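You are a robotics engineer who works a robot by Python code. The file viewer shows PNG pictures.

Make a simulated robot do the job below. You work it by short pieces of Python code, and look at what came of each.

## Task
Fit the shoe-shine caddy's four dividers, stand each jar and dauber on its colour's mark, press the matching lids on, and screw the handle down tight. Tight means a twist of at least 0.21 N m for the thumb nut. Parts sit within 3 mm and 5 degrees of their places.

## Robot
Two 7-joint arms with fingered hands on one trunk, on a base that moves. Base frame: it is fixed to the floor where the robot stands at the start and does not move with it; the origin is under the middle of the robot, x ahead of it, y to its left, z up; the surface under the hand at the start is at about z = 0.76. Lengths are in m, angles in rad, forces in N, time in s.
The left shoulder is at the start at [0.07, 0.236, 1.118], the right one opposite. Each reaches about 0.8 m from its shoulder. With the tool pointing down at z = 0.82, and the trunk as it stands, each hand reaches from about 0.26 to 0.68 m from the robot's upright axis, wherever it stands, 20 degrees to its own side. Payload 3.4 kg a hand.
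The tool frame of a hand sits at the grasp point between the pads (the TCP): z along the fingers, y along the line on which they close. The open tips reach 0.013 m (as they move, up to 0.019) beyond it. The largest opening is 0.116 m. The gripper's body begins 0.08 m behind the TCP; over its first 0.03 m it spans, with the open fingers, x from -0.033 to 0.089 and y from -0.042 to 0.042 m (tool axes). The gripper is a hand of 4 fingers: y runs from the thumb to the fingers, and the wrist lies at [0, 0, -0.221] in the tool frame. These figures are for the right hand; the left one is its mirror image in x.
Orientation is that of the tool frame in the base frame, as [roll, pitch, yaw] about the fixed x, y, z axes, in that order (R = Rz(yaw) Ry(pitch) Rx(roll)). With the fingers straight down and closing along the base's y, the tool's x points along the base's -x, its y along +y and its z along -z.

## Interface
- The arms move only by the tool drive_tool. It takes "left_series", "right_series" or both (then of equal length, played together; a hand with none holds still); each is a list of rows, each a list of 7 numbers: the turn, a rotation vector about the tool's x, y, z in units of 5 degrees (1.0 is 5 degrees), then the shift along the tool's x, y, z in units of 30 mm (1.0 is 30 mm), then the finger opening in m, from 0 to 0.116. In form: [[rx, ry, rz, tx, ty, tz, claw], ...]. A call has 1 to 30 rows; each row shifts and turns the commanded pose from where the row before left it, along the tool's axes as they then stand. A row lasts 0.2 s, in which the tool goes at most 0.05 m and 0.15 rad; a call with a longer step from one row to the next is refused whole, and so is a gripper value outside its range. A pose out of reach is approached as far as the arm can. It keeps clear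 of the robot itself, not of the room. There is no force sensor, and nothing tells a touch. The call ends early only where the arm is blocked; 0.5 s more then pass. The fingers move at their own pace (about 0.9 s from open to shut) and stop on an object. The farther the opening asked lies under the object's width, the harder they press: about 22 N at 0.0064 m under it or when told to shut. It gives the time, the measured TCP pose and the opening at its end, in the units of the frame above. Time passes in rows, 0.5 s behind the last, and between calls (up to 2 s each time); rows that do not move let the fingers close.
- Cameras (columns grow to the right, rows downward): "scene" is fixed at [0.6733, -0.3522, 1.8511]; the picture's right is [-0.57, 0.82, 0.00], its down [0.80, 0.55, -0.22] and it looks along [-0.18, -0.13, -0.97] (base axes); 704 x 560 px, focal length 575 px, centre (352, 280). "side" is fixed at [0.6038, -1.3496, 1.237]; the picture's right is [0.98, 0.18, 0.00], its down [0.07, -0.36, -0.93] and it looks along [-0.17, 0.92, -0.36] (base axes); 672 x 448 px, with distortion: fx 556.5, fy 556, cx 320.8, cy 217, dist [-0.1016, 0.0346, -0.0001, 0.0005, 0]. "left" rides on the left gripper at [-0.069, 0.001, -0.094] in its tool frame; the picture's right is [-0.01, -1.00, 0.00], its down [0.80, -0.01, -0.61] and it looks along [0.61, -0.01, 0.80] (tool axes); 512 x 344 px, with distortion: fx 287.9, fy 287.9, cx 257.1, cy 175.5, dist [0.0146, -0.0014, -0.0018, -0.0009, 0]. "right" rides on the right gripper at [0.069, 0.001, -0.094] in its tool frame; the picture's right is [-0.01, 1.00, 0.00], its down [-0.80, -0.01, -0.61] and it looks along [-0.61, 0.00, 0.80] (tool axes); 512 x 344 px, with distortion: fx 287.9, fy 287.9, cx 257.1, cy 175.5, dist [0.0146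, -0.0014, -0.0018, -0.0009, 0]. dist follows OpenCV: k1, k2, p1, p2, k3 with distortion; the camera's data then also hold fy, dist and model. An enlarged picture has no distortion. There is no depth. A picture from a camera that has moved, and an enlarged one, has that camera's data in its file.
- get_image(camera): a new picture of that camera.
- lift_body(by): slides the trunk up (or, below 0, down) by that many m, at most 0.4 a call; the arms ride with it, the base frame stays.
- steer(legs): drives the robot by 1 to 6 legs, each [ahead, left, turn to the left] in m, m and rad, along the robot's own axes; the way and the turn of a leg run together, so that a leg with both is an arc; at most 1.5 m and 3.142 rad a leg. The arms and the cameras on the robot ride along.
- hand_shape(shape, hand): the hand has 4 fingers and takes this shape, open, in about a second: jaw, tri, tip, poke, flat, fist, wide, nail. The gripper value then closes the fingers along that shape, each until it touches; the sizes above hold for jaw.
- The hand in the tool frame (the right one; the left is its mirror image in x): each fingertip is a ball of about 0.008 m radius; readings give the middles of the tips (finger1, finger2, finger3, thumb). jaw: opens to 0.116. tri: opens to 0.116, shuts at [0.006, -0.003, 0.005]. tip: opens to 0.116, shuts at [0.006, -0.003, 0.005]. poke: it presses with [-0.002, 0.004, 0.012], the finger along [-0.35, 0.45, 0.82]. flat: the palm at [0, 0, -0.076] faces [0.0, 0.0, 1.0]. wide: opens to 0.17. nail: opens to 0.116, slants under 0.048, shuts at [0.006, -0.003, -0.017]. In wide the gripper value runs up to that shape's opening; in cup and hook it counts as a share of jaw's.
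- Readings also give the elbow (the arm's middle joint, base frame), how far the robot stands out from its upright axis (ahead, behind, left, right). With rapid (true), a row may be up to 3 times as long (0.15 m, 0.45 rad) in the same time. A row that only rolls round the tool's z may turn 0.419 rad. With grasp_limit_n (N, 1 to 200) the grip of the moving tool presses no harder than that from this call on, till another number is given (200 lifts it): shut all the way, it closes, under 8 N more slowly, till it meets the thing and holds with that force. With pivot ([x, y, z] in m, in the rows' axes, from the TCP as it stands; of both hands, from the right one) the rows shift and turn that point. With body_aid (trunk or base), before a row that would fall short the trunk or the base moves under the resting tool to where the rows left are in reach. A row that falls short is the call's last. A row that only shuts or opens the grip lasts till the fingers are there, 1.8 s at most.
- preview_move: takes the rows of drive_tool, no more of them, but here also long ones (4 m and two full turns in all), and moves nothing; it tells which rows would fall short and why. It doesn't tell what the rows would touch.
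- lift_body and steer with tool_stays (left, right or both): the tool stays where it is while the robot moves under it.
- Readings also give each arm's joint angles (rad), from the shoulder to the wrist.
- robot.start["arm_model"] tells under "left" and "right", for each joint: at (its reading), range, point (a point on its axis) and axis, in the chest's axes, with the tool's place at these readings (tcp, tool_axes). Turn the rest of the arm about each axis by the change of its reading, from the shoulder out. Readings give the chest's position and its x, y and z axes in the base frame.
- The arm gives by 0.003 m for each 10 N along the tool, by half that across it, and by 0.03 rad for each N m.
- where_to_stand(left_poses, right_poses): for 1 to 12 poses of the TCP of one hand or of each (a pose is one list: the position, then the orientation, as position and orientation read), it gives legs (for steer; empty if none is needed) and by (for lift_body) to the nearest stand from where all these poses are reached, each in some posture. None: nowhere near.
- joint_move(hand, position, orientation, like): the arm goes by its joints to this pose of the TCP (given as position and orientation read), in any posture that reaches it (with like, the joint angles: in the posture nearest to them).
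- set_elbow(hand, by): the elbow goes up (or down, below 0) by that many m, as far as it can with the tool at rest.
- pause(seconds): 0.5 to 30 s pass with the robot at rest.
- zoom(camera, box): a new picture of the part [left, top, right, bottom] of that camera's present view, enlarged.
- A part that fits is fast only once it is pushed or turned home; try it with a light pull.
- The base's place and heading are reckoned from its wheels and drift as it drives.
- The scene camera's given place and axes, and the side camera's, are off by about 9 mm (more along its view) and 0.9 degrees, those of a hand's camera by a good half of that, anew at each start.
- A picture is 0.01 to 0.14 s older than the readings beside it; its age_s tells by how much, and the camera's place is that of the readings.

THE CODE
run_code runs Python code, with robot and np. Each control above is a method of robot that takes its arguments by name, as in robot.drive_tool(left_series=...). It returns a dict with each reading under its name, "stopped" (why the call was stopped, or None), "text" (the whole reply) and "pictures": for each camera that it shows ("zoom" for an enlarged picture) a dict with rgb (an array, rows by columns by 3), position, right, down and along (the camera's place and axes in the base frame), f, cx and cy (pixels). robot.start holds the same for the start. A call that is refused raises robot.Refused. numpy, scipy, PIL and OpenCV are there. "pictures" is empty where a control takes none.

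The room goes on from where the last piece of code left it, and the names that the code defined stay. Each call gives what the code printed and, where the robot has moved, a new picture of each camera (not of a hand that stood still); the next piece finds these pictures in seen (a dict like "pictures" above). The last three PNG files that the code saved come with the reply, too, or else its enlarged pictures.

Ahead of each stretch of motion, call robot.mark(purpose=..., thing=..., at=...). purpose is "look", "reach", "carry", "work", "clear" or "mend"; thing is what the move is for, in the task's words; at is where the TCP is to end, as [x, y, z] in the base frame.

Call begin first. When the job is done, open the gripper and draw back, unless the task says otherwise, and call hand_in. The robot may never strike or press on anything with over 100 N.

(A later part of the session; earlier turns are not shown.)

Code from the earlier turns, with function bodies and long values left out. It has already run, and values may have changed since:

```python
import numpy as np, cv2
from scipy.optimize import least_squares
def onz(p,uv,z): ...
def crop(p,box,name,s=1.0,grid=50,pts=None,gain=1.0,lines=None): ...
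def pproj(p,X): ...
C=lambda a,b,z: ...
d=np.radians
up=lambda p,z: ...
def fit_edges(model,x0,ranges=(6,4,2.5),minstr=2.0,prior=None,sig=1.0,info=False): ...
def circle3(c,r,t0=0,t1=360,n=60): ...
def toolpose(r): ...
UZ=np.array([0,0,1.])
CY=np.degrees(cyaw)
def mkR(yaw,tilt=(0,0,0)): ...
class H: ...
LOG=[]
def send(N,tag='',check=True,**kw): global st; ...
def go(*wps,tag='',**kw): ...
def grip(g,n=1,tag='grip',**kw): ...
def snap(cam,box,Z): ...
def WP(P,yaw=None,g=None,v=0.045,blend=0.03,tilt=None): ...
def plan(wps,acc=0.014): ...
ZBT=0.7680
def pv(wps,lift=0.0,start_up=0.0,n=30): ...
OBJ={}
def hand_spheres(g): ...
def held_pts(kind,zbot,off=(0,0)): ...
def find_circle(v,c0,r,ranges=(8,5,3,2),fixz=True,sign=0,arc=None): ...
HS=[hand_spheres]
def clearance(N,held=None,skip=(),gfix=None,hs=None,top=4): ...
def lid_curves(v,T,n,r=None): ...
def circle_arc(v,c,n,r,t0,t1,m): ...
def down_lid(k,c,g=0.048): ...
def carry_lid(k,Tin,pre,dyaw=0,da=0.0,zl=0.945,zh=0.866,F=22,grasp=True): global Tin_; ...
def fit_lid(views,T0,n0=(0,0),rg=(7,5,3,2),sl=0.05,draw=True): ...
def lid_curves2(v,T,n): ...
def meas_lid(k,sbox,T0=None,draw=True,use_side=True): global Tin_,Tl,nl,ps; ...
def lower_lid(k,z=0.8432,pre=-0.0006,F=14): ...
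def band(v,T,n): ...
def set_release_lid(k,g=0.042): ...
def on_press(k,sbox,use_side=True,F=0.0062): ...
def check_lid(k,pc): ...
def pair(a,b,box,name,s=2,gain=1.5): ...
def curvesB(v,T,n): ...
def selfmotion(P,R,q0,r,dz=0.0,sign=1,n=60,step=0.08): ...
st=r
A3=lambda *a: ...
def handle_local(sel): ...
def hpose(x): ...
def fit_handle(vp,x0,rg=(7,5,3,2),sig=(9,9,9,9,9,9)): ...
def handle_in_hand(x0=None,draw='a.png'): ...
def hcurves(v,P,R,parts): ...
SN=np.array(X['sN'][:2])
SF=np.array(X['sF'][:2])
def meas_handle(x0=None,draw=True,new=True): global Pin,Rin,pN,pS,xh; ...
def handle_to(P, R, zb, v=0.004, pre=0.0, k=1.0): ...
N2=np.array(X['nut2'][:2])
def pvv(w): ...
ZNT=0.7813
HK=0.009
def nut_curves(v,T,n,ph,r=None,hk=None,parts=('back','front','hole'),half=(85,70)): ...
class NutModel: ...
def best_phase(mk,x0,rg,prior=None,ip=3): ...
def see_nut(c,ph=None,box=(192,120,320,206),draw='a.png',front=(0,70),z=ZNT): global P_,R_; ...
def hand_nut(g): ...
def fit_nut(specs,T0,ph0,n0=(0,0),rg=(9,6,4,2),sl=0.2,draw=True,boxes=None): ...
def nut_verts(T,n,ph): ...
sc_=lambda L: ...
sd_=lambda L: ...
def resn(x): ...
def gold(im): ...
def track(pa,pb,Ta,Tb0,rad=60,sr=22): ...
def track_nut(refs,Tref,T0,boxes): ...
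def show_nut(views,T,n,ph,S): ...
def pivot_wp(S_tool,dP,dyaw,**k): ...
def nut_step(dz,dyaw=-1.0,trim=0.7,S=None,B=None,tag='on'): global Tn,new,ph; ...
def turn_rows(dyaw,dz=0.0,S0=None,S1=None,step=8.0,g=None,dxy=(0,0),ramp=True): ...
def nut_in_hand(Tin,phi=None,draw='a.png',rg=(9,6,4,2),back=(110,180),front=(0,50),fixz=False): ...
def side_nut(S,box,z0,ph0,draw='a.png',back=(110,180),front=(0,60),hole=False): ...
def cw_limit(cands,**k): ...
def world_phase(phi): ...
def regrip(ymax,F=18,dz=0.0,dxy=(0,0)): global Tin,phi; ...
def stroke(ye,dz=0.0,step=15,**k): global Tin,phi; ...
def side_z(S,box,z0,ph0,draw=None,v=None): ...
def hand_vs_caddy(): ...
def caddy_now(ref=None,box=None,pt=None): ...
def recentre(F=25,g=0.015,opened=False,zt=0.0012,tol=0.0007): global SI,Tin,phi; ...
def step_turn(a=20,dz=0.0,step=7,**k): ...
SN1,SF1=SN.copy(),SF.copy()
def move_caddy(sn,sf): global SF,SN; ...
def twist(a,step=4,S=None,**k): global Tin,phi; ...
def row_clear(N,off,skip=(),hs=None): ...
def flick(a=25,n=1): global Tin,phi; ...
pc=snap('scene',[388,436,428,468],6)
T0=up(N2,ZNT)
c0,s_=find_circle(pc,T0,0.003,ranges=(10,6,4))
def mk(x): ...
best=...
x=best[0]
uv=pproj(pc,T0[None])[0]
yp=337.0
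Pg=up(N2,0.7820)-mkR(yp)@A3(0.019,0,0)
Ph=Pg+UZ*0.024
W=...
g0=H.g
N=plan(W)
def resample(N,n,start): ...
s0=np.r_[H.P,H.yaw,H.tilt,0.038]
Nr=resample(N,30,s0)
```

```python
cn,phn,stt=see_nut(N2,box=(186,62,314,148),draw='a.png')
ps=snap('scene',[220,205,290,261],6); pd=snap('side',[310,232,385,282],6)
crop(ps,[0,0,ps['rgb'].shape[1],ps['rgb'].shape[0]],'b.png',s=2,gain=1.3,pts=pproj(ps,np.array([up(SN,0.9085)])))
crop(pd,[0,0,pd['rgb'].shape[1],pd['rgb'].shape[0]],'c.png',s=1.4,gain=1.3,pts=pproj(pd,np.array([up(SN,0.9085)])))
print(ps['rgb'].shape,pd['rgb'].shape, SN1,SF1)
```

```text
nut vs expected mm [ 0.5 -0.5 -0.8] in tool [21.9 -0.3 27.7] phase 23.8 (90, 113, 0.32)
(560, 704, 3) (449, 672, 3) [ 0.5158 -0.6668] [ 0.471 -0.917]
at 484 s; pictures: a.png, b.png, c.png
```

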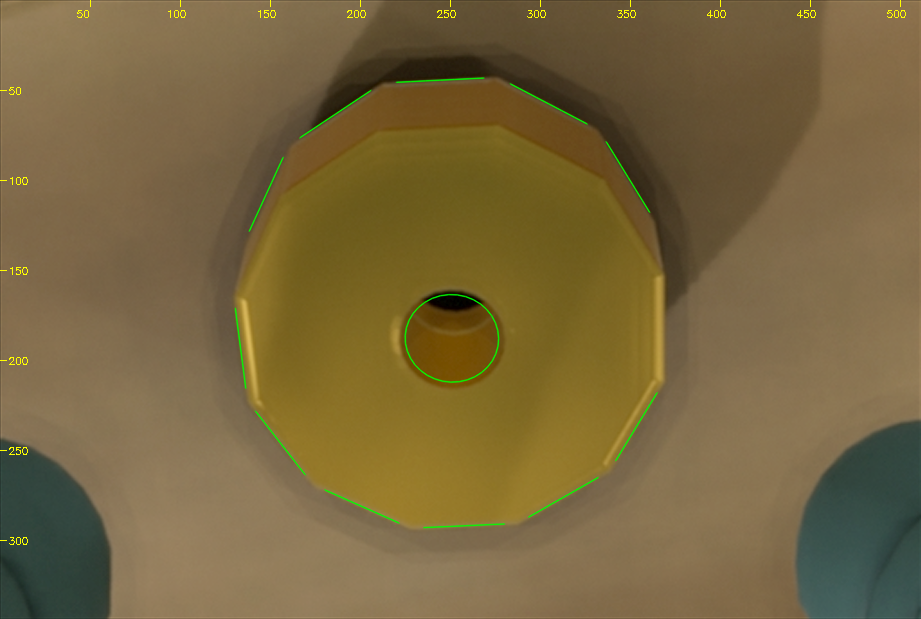

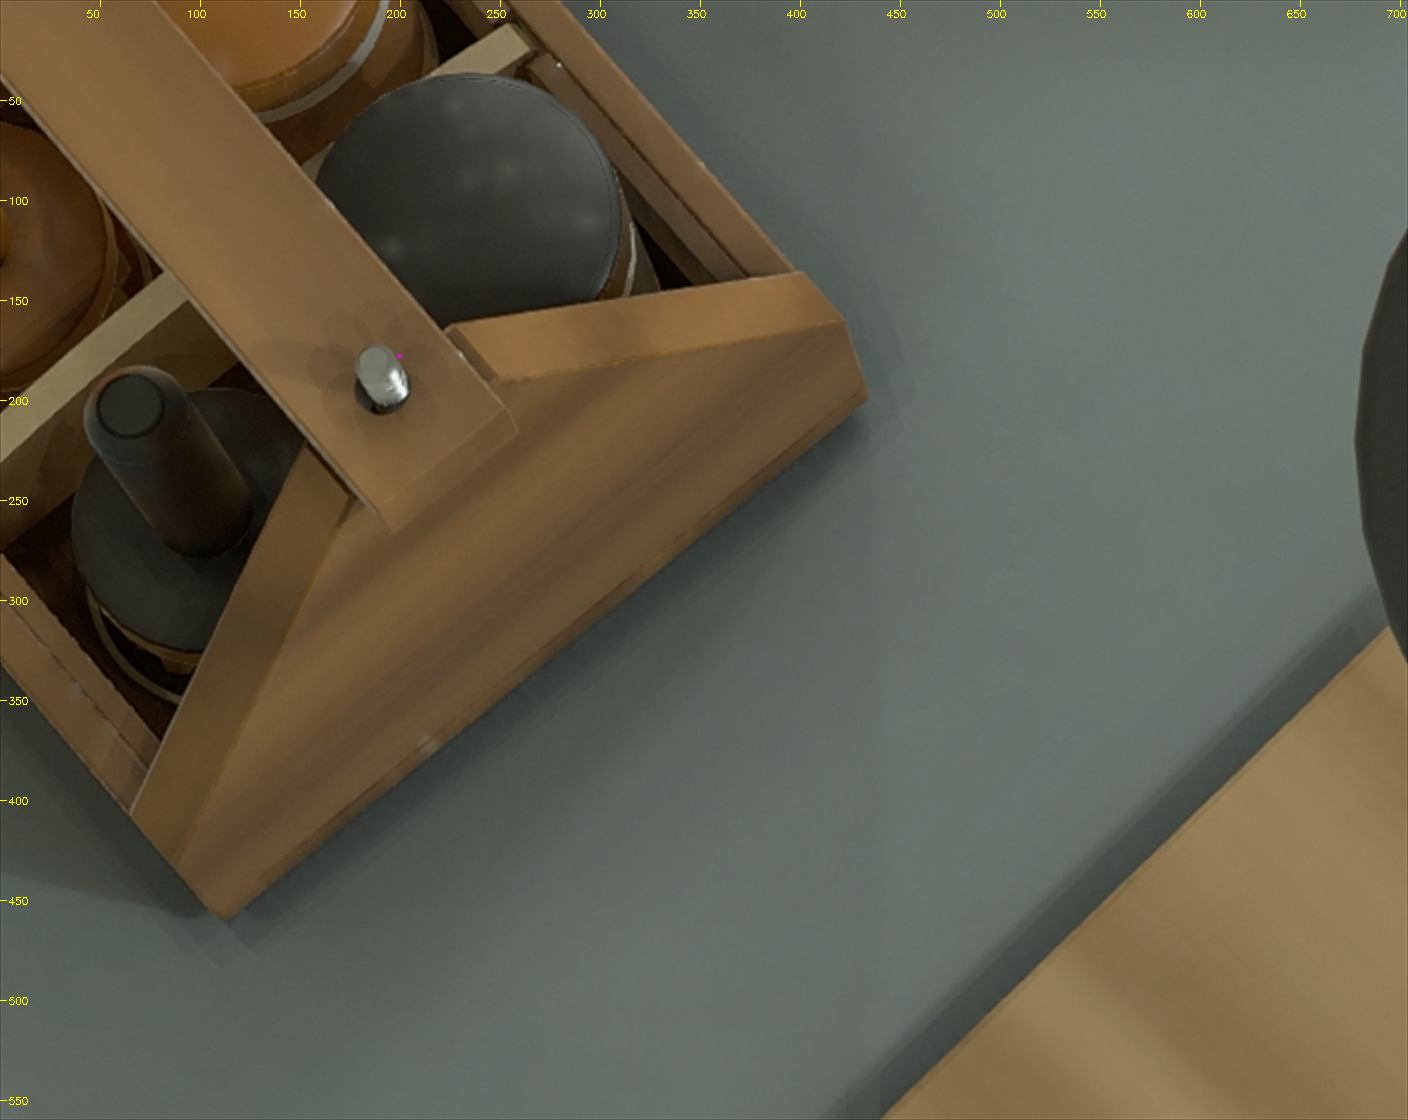

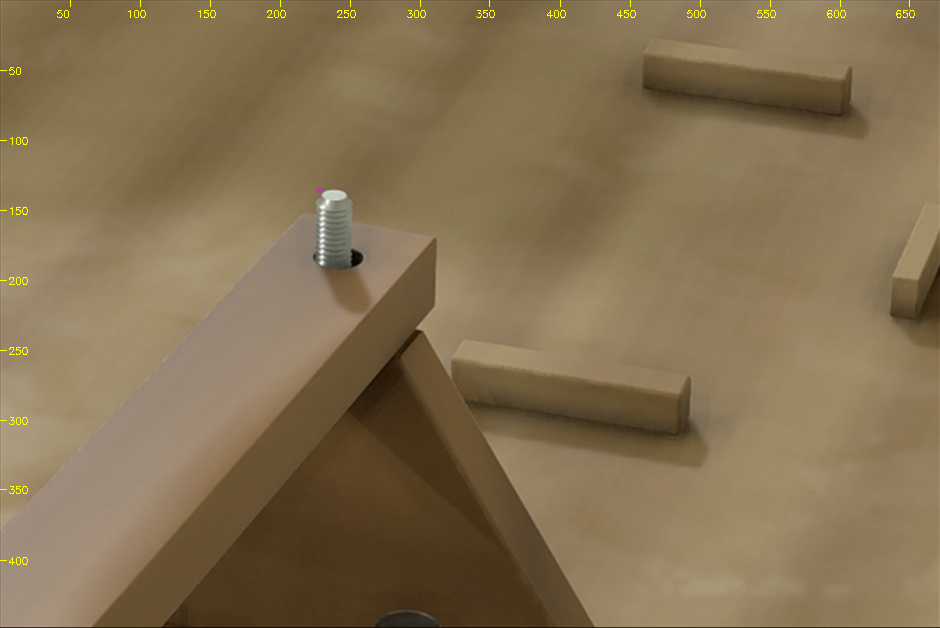

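```python
a0=onz(ps,A3(187.5,181.5),0.9085); c1,s1=find_circle(ps,a0,0.002,ranges=(3,2,1.5)); u1=pproj(ps,c1[None])[0]; print(a0,c1,s1,u1)
b0=onz(pd,A3(238.5,139.0),0.9085); print(b0)
s=least_squares(lambda T:np.r_[pproj(ps,T[None])[0]-u1,pproj(pd,T[None])[0]-A3(238.5,139.0)],a0,x_scale=1e-3); print('near',np.round(s.x,4),np.round(s.fun,2)); sn=s.x
pf=snap('scene',[125,105,195,161],6); pg=snap('side',[220,335,295,385],6)
f0=up(SF+A3(-0.004,0),0.9106); cf,s2=find_circle(pf,f0,0.0138,ranges=(16,10,5,3)); print(cf,s2)
ch,s3=find_circle(pf,cf,0.0031,ranges=(5,3,2)); print(ch,s3)
uv=pproj(pf,ch[None])[0]; crop(pf,[int(uv[0]-80),int(uv[1]-80),int(uv[0]+80),int(uv[1]+80)],'a.png',s=4,gain=1.3,lines=[pproj(pf,circle3(ch,0.0031,n=40)),pproj(pf,circle3(ch,0.0138,n=40))])
uv=pproj(ps,c1[None])[0]; crop(ps,[int(uv[0]-40),int(uv[1]-40),int(uv[0]+40),int(uv[1]+40)],'b.png',s=8,gain=1.0,lines=[pproj(ps,circle3(c1,0.002,n=40))])
x,stt,v=side_nut(ch[:2],[220,335,295,385],0.9106,d(22),draw='c.png')
print('stud distance',np.linalg.norm(sn[:2]-ch[:2]))
```

```text
[ 0.5193 -0.6685  0.9085] [ 0.5192 -0.669   0.9085] (52, 80, 0.14) [186.2882 180.2464]
[ 0.5191 -0.6676  0.9085]
near [ 0.5193 -0.6688  0.9091] [ 0.09 -0.15  0.14  0.03]
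[ 0.4563 -0.9148  0.9106] (80, 80, 0.75)
[ 0.4562 -0.9149  0.9106] (80, 80, 0.52)
side: nut bottom z 898.03 across -0.12 phase 22.3 r 14.37 (55, 56, 0.15)
stud distance 0.25406375300572187
at 484 s; pictures: a.png, b.png, c.png
```

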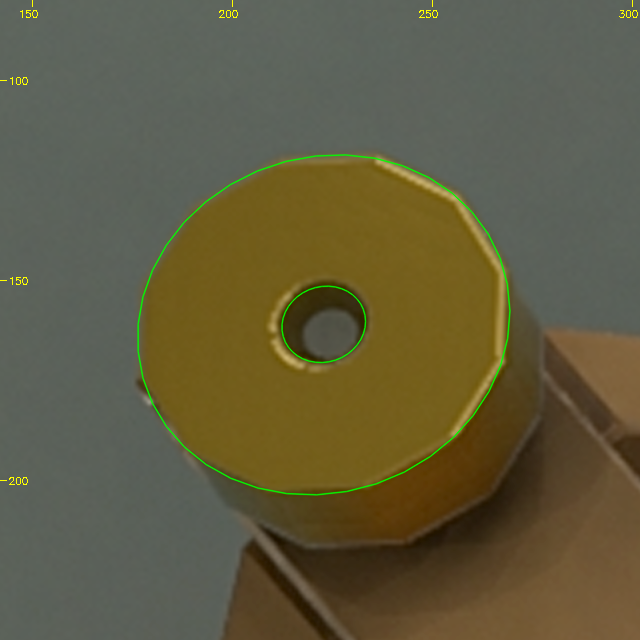

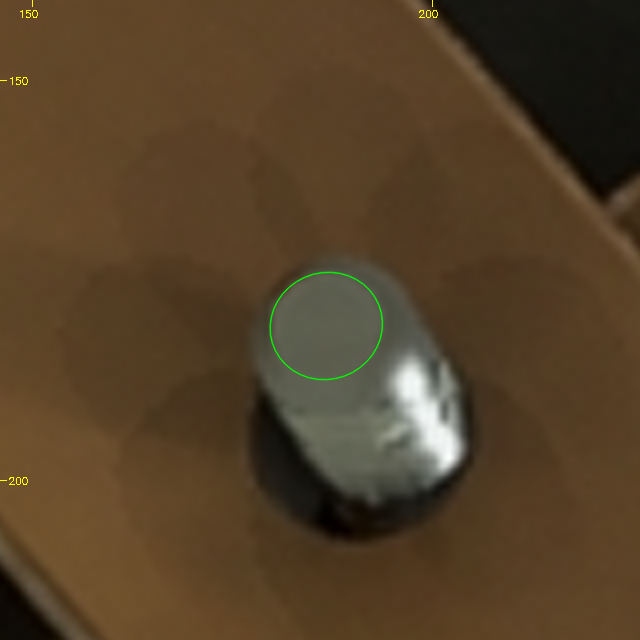

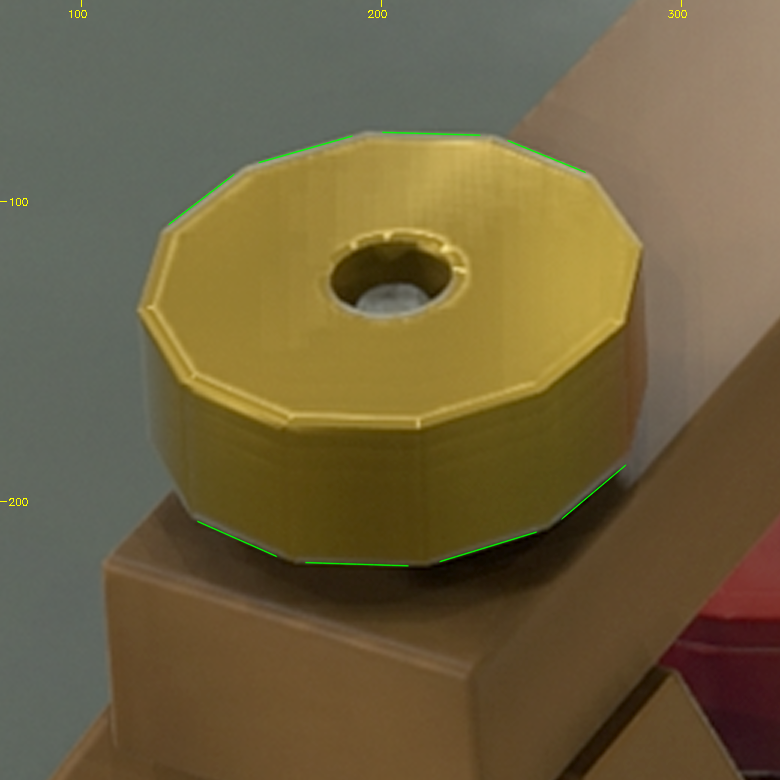

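```python
move_caddy(sn[:2],ch[:2]); print(SN,SF,CY)
Pr,Rr=toolpose(st); y1=338.8
nut_cmd=H.P+(cn-Pr)          # nut top in command coordinates
Pn=nut_cmd-mkR(y1)@A3(0.019,0,0); Pn[2]=0.7800; print(np.round(Pn-H.P,4))
go(WP(Pn,yaw=y1,g=0.038,v=0.012),tag='down'); print(st['right_position'])
Tin,phi,stt=nut_in_hand(A3(0.019,0,0.001),draw='a.png')
```

```text
caddy turned -4.23 deg, near stud moved [ 3.5 -2. ] far [-14.8   2. ]
[ 0.5193 -0.6688] [ 0.4562 -0.9149] 75.57927024402001
[ 0.003 -0.001 -0.026]
down t=485.4 stopped None read-cmd mm [-1.7  0.6  1.2] dyaw -0.23 tilt [-0.11 -0.02] w 0.0391 q [0.735, 0.26, -1.098, 1.082, -2.367, 1.353, -0.274]
[0.6473, -0.2307, 0.7812]
nut top in tool mm [17.8  0.5  0.5] phase in tool 15.2 world 23.8 top z 781.9 (66, 92, 0.23)
at 485 s; pictures: scene, right, side, a.png
```

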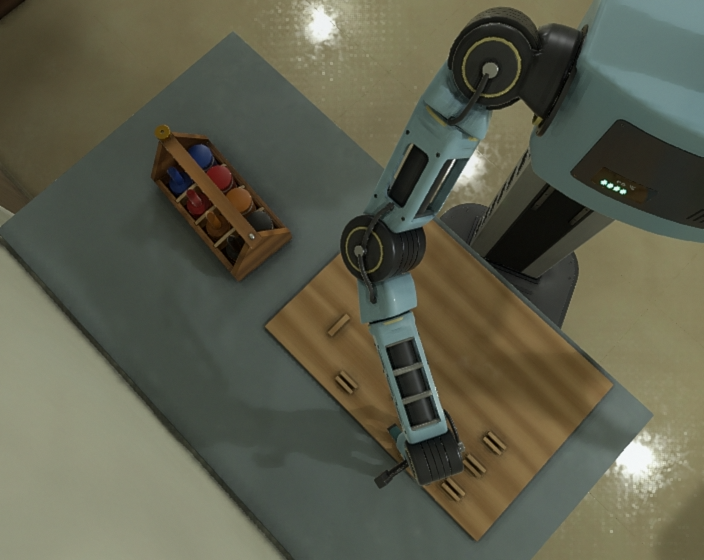

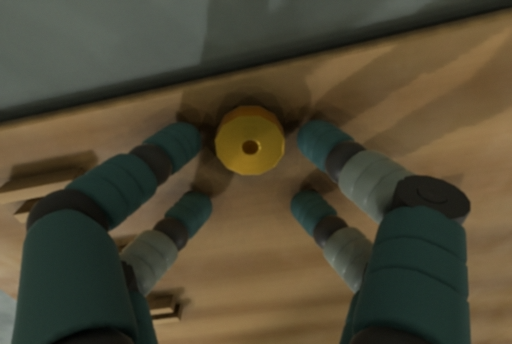

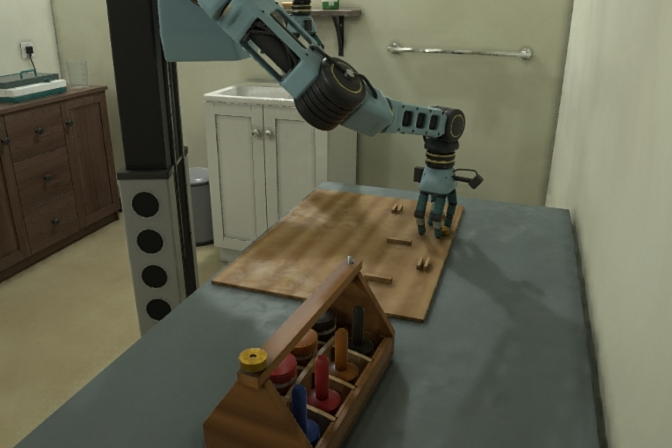

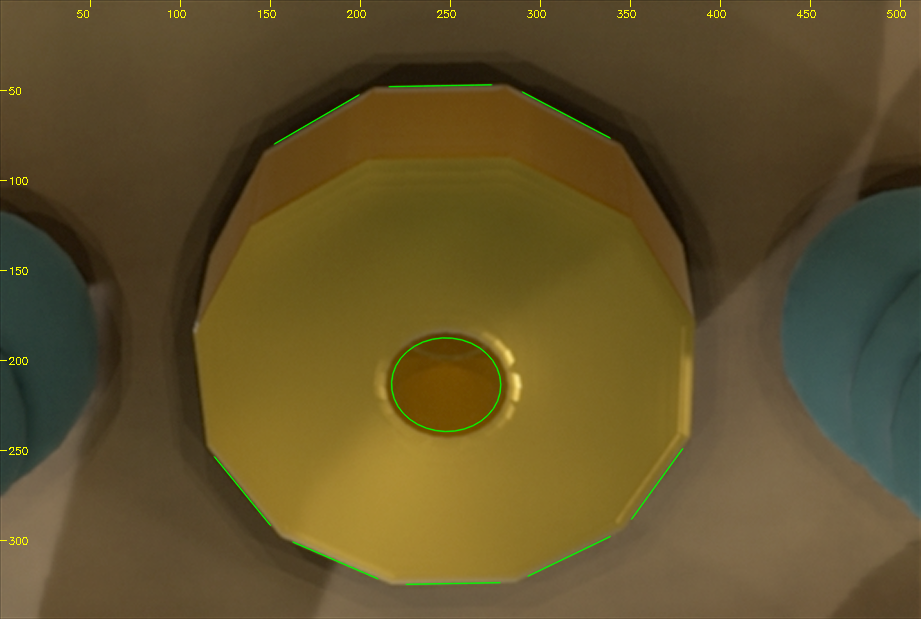

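```python
go(WP(H.P+mkR(H.yaw,H.tilt)@A3(-0.0010,0.0002,-0.0002),g=0.033,v=0.004),tag='centre'); print(st['right_position'])
Tin,phi,stt=nut_in_hand(A3(0.019,0,0.0005),draw=None)
if abs(Tin[0]-0.019)<0.0008:
    grip(0.019,tag='pinch',grasp_limit_n=12); HS[0]=hand_nut; print(st['right_fingertips'])
    Tin,phi,stt=nut_in_hand(A3(0.019,0,0.0005),draw='a.png')
```

```text
centre t=486.2 stopped None read-cmd mm [-1.   0.2  0.7] dyaw -0.23 tilt [-0.13 -0.07] w 0.0285 q [0.731, 0.264, -1.1, 1.089, -2.37, 1.351, -0.269]
[0.647, -0.2309, 0.7809]
nut top in tool mm [17.3 -1.   0.2] phase in tool 13.0 world 21.6 top z 781.8 (66, 92, 0.24)
at 486 s; pictures: scene, right, side, 2044_zoom.png
```

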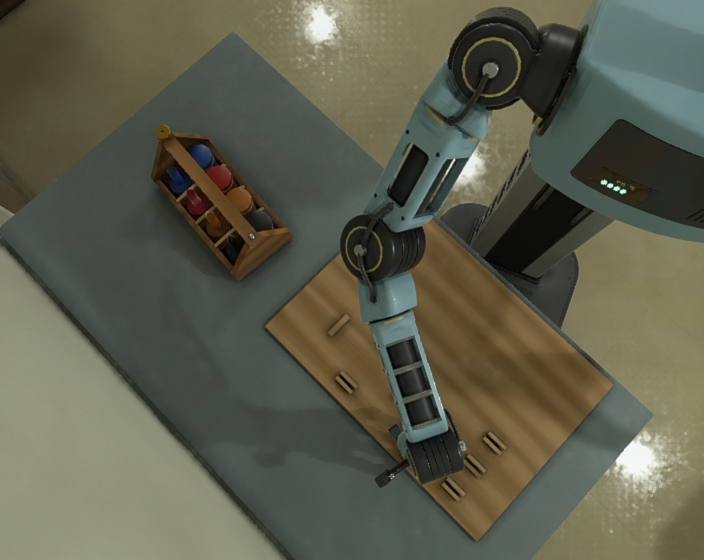

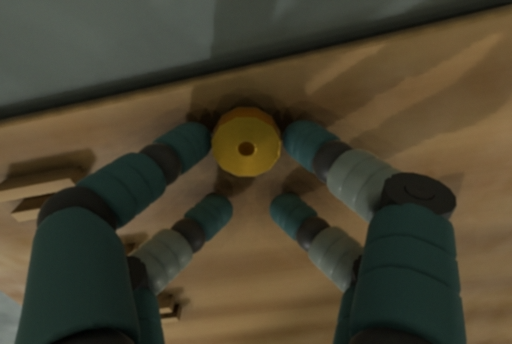

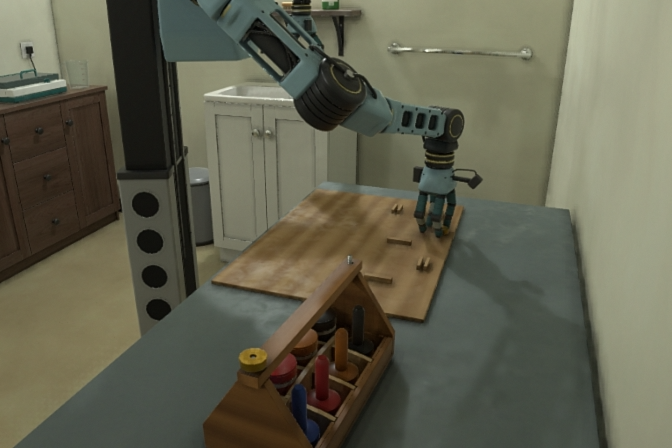

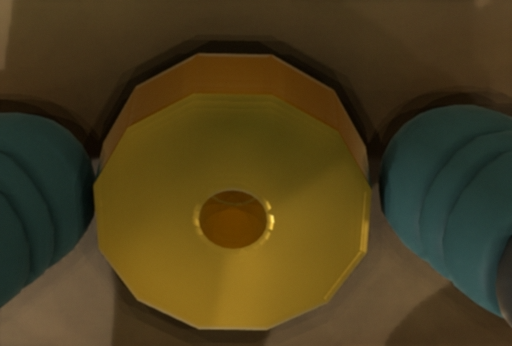

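```python
go(pivot_wp(A3(0.019,0,0),mkR(H.yaw,H.tilt)@A3(-0.0015,-0.0006,-0.0003),-2.0,g=0.033,v=0.004),tag='centre'); print(st['right_position'])
Tin,phi,stt=nut_in_hand(A3(0.019,0,0.0005),draw='b.png')
if abs(Tin[0]-0.019)<0.0008:
    grip(0.019,tag='pinch',grasp_limit_n=12); HS[0]=hand_nut; print(st['right_fingertips'])
    Tin,phi,stt=nut_in_hand(A3(0.019,0,0.0005),draw='a.png')
```

```text
centre t=487.5 stopped None read-cmd mm [-1.5  0.6  1.4] dyaw -0.06 tilt [-0.19  0.08] w 0.0344 q [0.733, 0.257, -1.094, 1.084, -2.37, 1.358, -0.239]
[0.6456, -0.2288, 0.7819]
nut top in tool mm [19.  -0.3  1. ] phase in tool 14.8 world 21.5 top z 780.8 (70, 92, 0.23)
pinch t=488.9 stopped None read-cmd mm [-1.4  0.2  1. ] dyaw -0.00 tilt [-0.35  0.28] w 0.0213 q [0.733, 0.255, -1.094, 1.08, -2.37, 1.36, -0.239]
[[0.0189, 0.02, 0.0041], [-0.0192, 0.0077, 0.001], [-0.019, -0.0079, 0.0011], [0.0186, -0.0198, 0.0044]]
nut top in tool mm [18.   0.4  0.3] phase in tool 11.2 world 17.9 top z 781.0 (68, 92, 0.22)
at 489 s; pictures: scene, right, side, b.png, a.png
```

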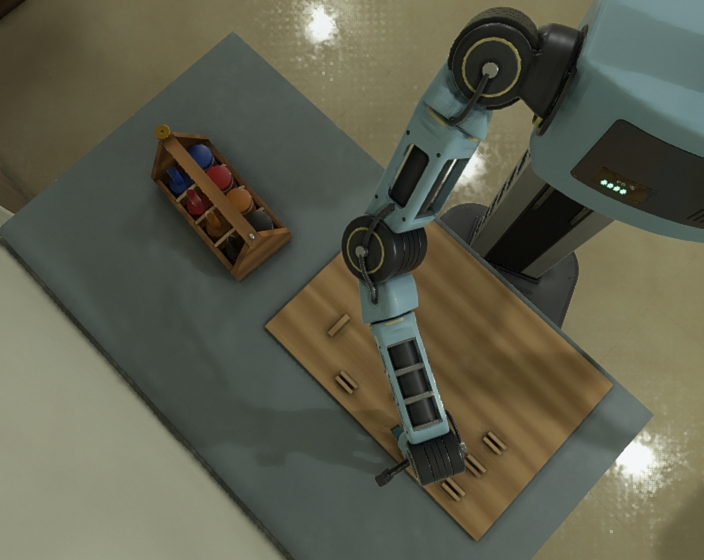

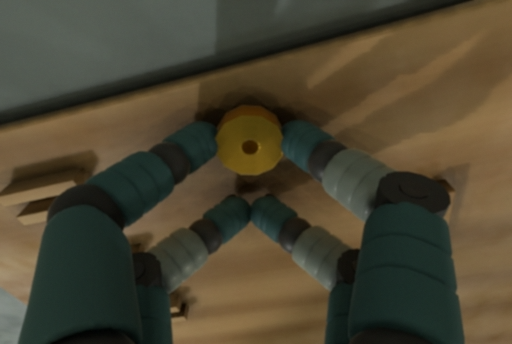

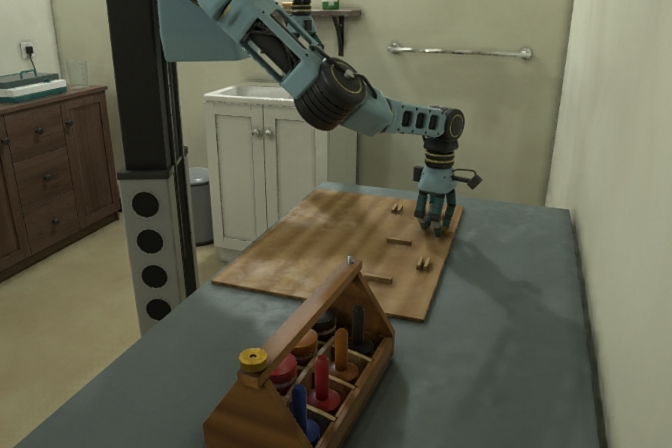

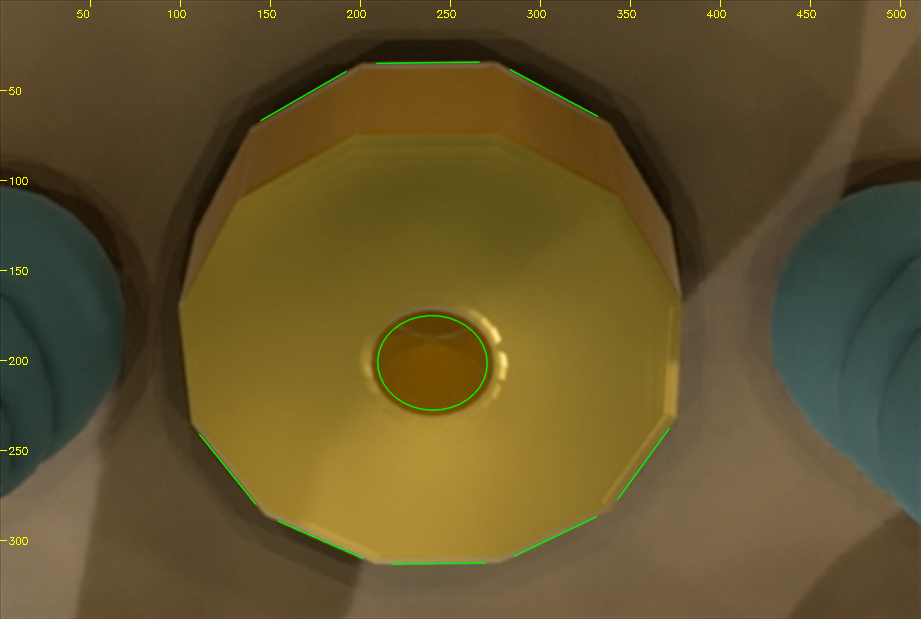

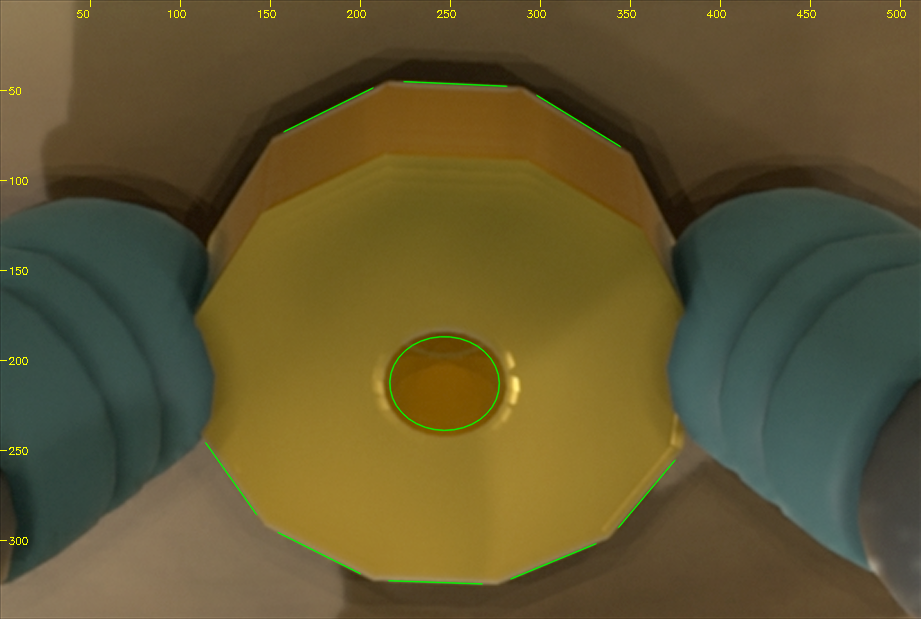

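```python
robot.mark(purpose='carry',thing='second thumb nut',at=[float(SN[0]-0.016),float(SN[1]-0.01),0.916])
go(WP(H.P+UZ*0.012,v=0.008),tag='lift'); OBJ.pop('n2',None)
Tin,phi,stt=nut_in_hand(A3(0.018,0,0.0005),draw='a.png')
Sh=hand_nut(0.02)
def vis(cam_pos,P,yaw,pts):
    Q=P+Sh[:,:3]@mkR(yaw).T; ok=[]
    for q in pts:
        u=cam_pos-q; u/=np.linalg.norm(u); w=Q-q; t=w@u; dd=np.linalg.norm(w-np.outer(t,u),axis=1); ok.append(not np.any((t>0)&(dd<Sh[:,3])))
    return np.mean(ok)
for yw in range(360,451,10):
    T=up(SN,0.927); P=T-mkR(yw)@A3(0.018,0,0.0005); pts=circle3(T,0.013,n=24)
    print(yw,'scene %.2f side %.2f'%(vis(np.array(ps['position']),P,yw,pts),vis(np.array(pd['position']),P,yw,pts)),'stud side %.2f'%vis(np.array(pd['position']),P,yw,[up(SN,0.908),up(SN,0.904)]))
```

```text
lift t=489.9 stopped None read-cmd mm [-0.3 -0.6  0. ] dyaw -0.00 tilt [-0.31  0.38] w 0.0225 q [0.721, 0.265, -1.058, 1.127, -2.391, 1.401, -0.239]
nut top in tool mm [18.1  0.2  1. ] phase in tool 12.1 world 18.8 top z 791.7 (69, 92, 0.25)
360 scene 0.50 side 0.50 stud side 0.50
370 scene 0.62 side 0.46 stud side 0.50
380 scene 0.75 side 0.46 stud side 0.50
390 scene 0.96 side 0.58 stud side 1.00
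400 scene 0.79 side 0.29 stud side 1.00
410 scene 0.50 side 0.17 stud side 1.00
420 scene 0.38 side 0.21 stud side 1.00
430 scene 0.33 side 0.42 stud side 0.00
440 scene 0.46 side 0.58 stud side 0.00
450 scene 0.62 side 0.75 stud side 0.00
at 490 s; pictures: scene, right, side, a.png
```

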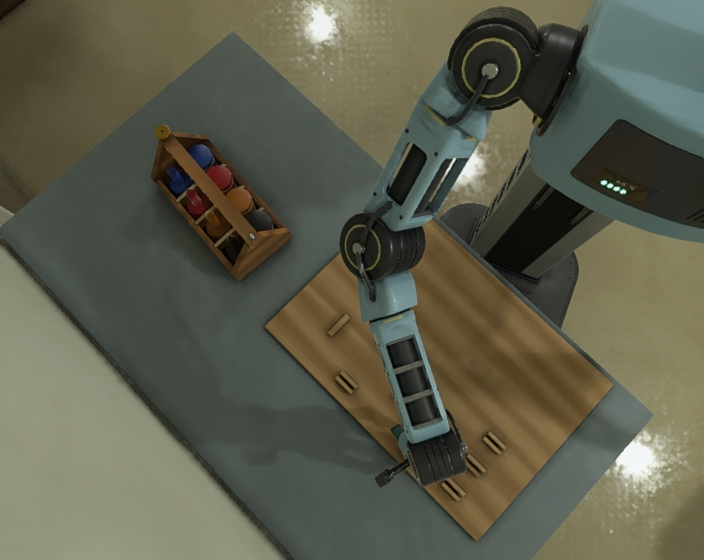

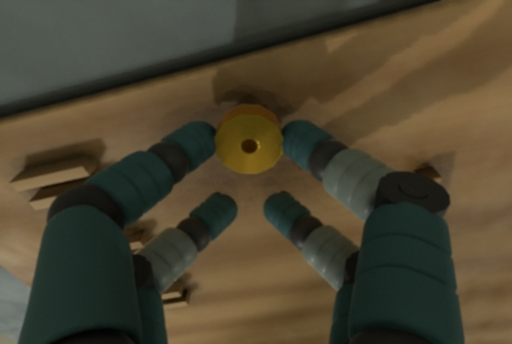

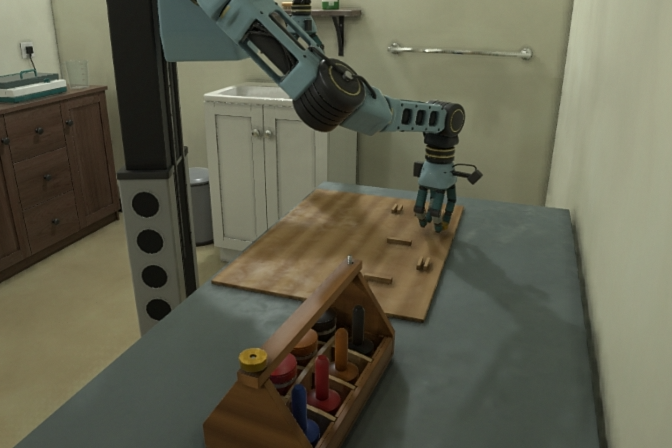

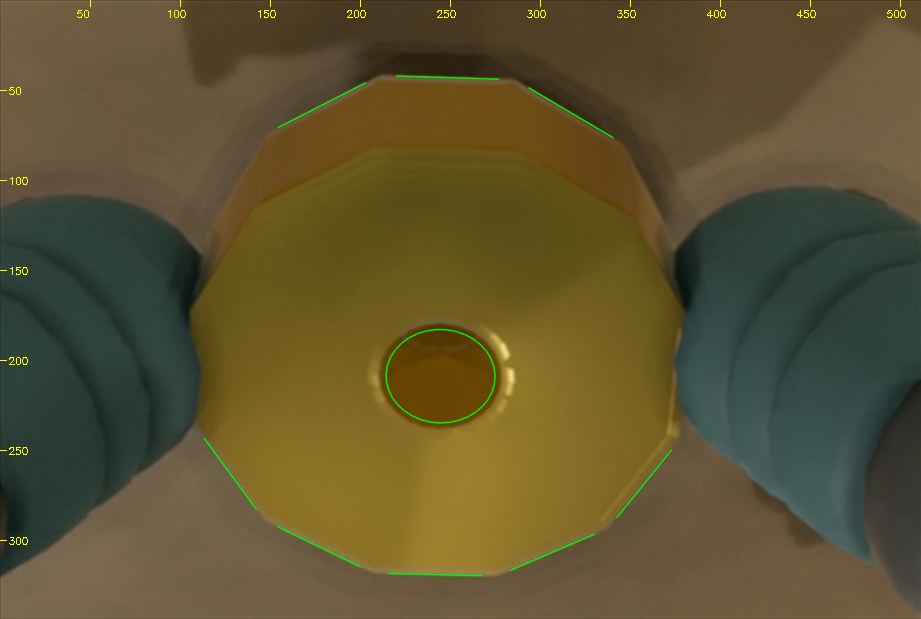

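```python
SI=A3(Tin[0],Tin[1],0); yw=390.0
Pt=up(SN,0.9310)-mkR(yw)@SI
W=[WP(H.P+UZ*0.06,yaw=H.yaw+4,v=0.04,blend=0.05),WP(C(0.215,0.02,0.947),yaw=382,blend=0.04),WP(Pt+UZ*0.014,yaw=yw,v=0.03,blend=0.012),WP(Pt,yaw=yw,v=0.012)]
N=plan(W); print(len(N),pv(W))
cl=clearance(N,held_pts('n',0.014,(0.018,0))); assert cl>0.006
send(N,'carry'); print(st['right_position'])
Tin,phi,stt=nut_in_hand(A3(0.018,0,0.001),draw='c.png')
BN=[[220,205,290,261],[310,215,385,265]]
refs=[snap('scene',BN[0],6),snap('side',BN[1],6)]
Pr,Rr=toolpose(st); Tn=Pr+Rr@Tin; ph=phi+d(H.yaw); nn=UZ.copy(); print(np.round(Tn,4),np.round((Tn[:2]-SN)*1000,1))
show_nut(refs,Tn,nn,ph,SN)
```

```text
18 ok
clearance mm: held-stud 13.1 (z 0.931), hand-stud 15.7 (z 0.931), hand-top 16.0 (z 0.797), held-handle 18.9 (z 0.931)
carry t=494.9 stopped None read-cmd mm [-3.2  0.7  0.4] dyaw -0.21 tilt [-0.25  0.25] w 0.02 q [0.38, 2.002, -1.148, 2.014, -1.45, 0.766, -1.812]
[0.5003, -0.677, 0.9314]
nut top in tool mm [18.2  0.3  1.6] phase in tool 6.0 world 5.8 top z 930.2 (76, 92, 0.58)
[ 0.5162 -0.6683  0.9297] [-3.1  0.5]
at 495 s; pictures: scene, right, side, c.png, a.png, b.png
```

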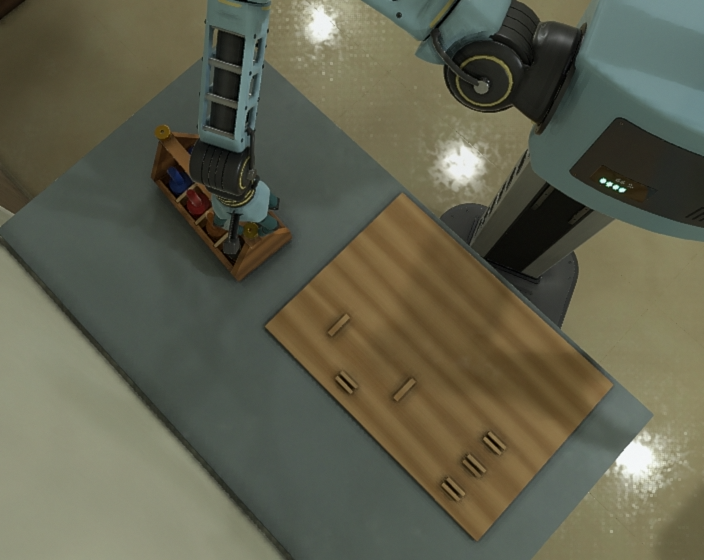

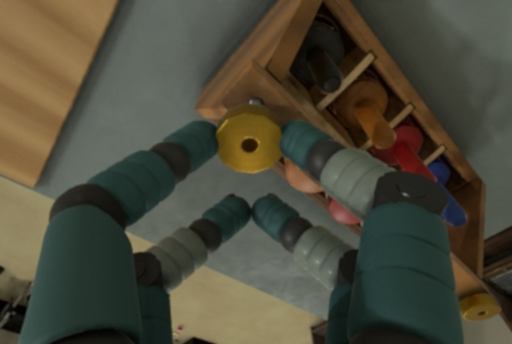

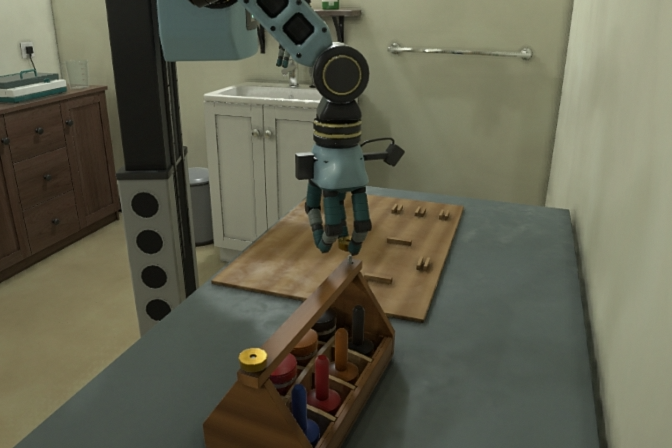

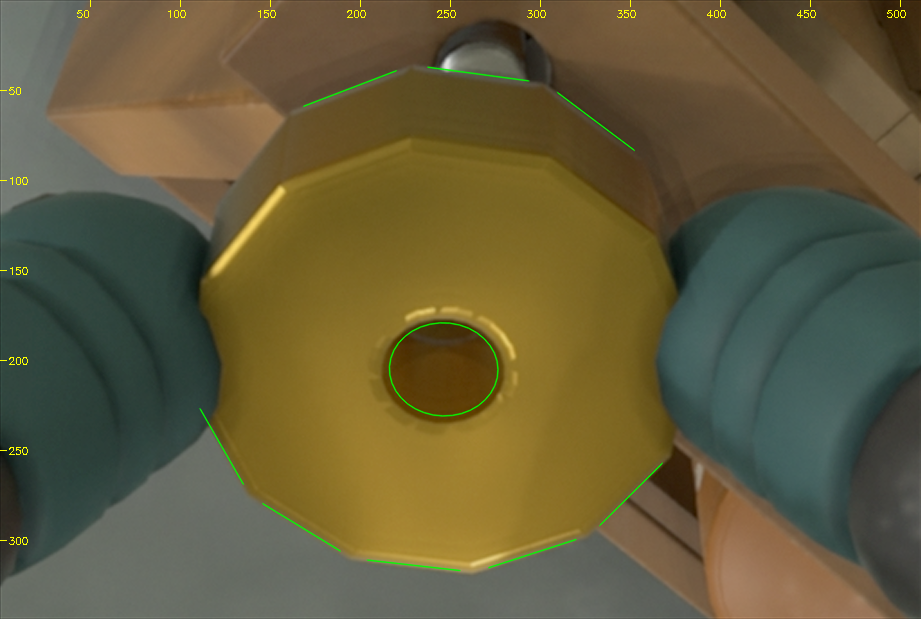

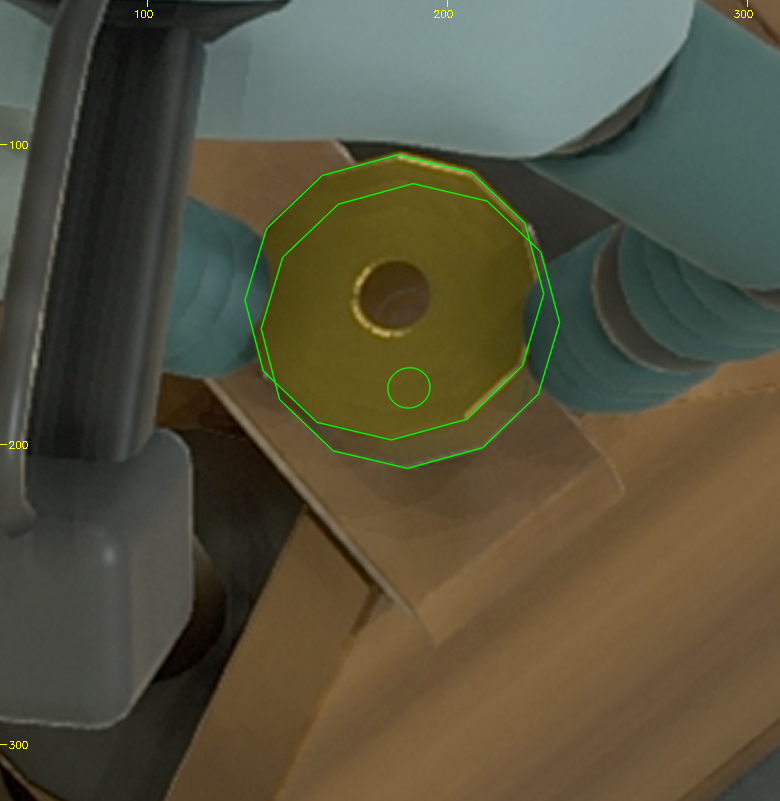

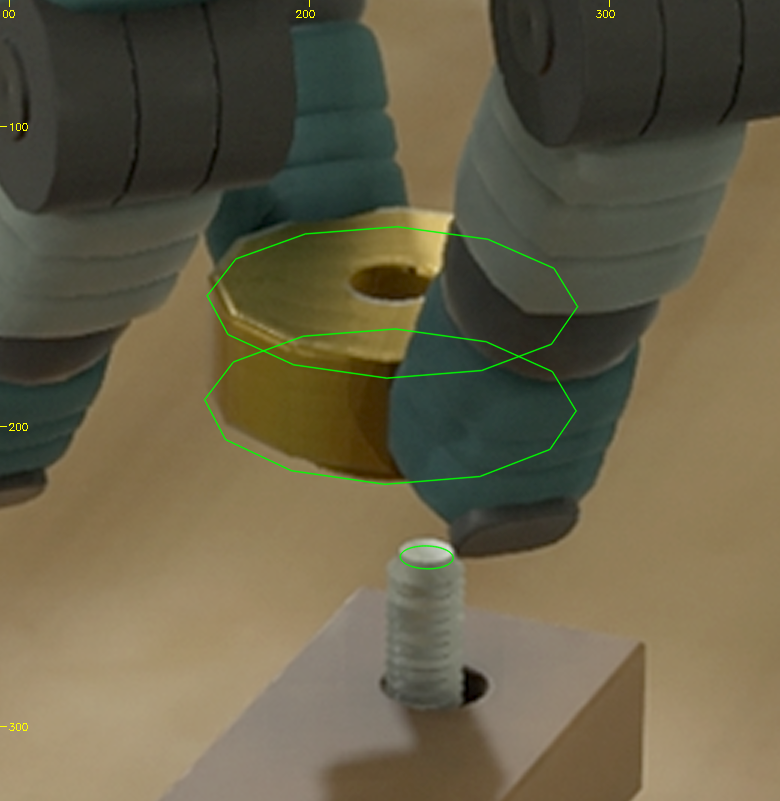

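```python
def fit_nut(views,T0,ph0,n0=UZ,hand=True,rg=(7,5,3,2)):
    ms=[NutModel(v,T0,n0,ph0,front=(0,70),back=(100,180)) for v in views]
    nv=lambda x:(lambda n:n/np.linalg.norm(n))(A3(x[4]*10,x[5]*10,1.0))
    mdl=lambda x:[c for m in ms for c in m(x[:3],nv(x),x[3])]
    x,stt=fit_edges(mdl,np.r_[T0,ph0,n0[0]/10,n0[1]/10],rg); return x[:3],nv(x),x[3],stt,ms
T1,n1,p1,stt,ms=fit_nut(refs,Tn+A3(0,0,0.001),ph); print(np.round(T1,4),np.round(np.degrees(n1[:2]),1),np.degrees(p1)%30,stt, 'bottom-stud',np.round((T1-n1*0.013-up(SN,0.909))*1000,2))
for v,m,nm in zip(refs,ms,('a.png','b.png')):
    uv=pproj(v,T1[None])[0]; crop(v,[int(uv[0]-100),int(uv[1]-70),int(uv[0]+100),int(uv[1]+130)],nm,s=4,gain=1.5,grid=50,lines=[pproj(v,q) for _,q in m(T1,n1,p1)])
print(HK)
```

```text
[ 0.5162 -0.6678  0.9309] [-0.3 -0.9] 4.723446337968767 (178, 212, 0.48) bottom-stud [-3.05  1.16  8.94]
0.009
at 495 s; pictures: a.png, b.png
```

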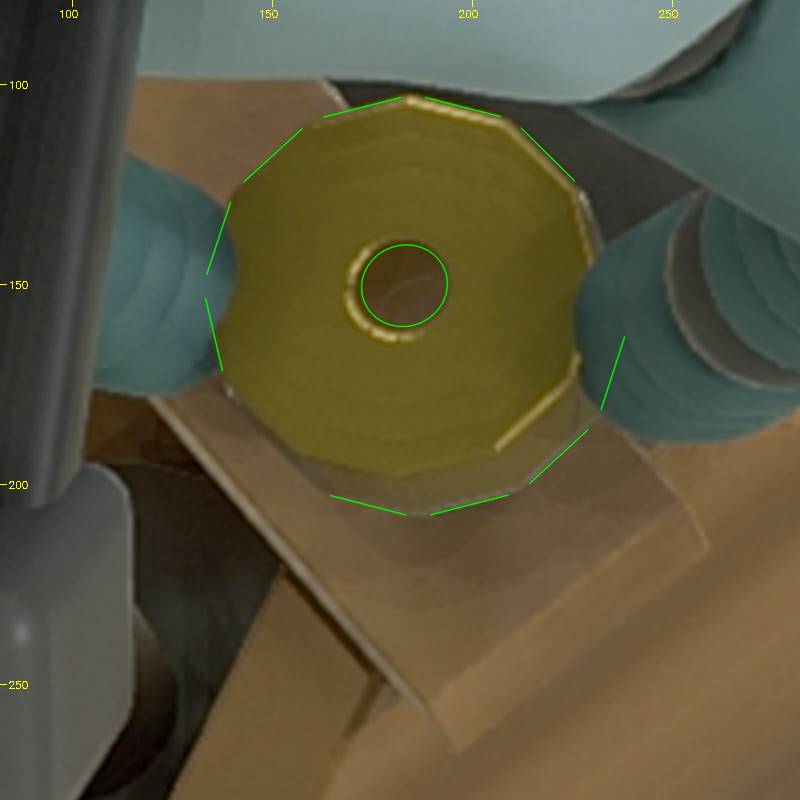

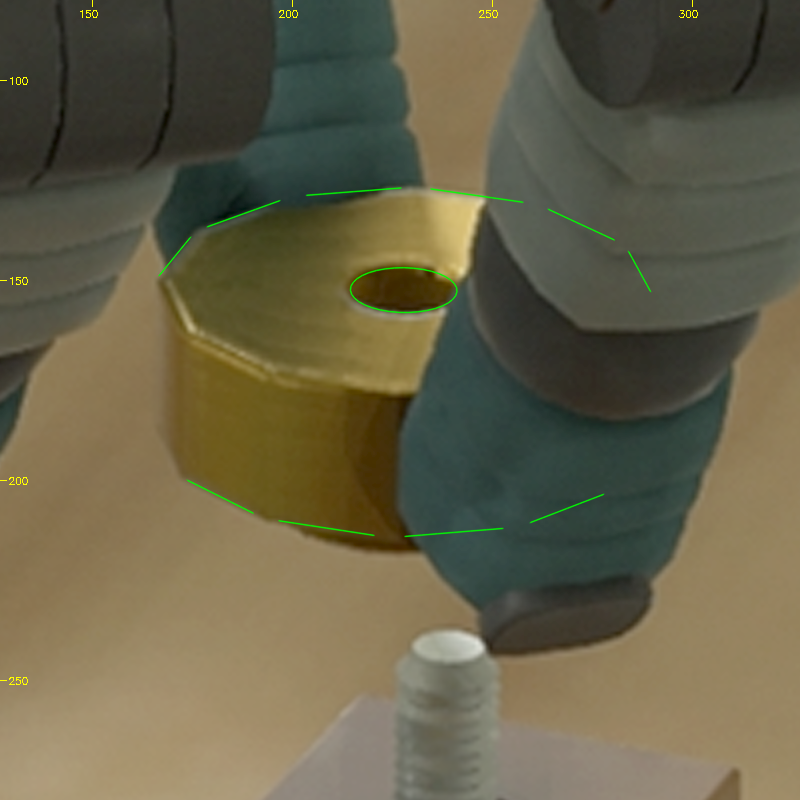

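```python
Tref=T1.copy(); Tn=T1.copy(); nn=n1.copy(); ph=p1; SI=A3(Tin[0],Tin[1],0)
nut_step(-0.0068,dyaw=-0.5,trim=0.75,S=SN,B=BN,tag='near'); print(np.round(Tn,4))
```

```text
near t=496.4 stopped None read-cmd mm [-1.8  0.6  0.8] dyaw -0.11 tilt [0.05 0.09] w 0.0208 q [0.374, 1.983, -1.15, 1.997, -1.457, 0.757, -1.803]
track residual px [-0.1  0.1 -0.1 -0. ]
nut bottom - stud [  0.38  -1.24 911.92]
[ 0.5181 -0.6683  0.9249]
at 496 s; pictures: scene, right, side, a.png, b.png, c.png
```

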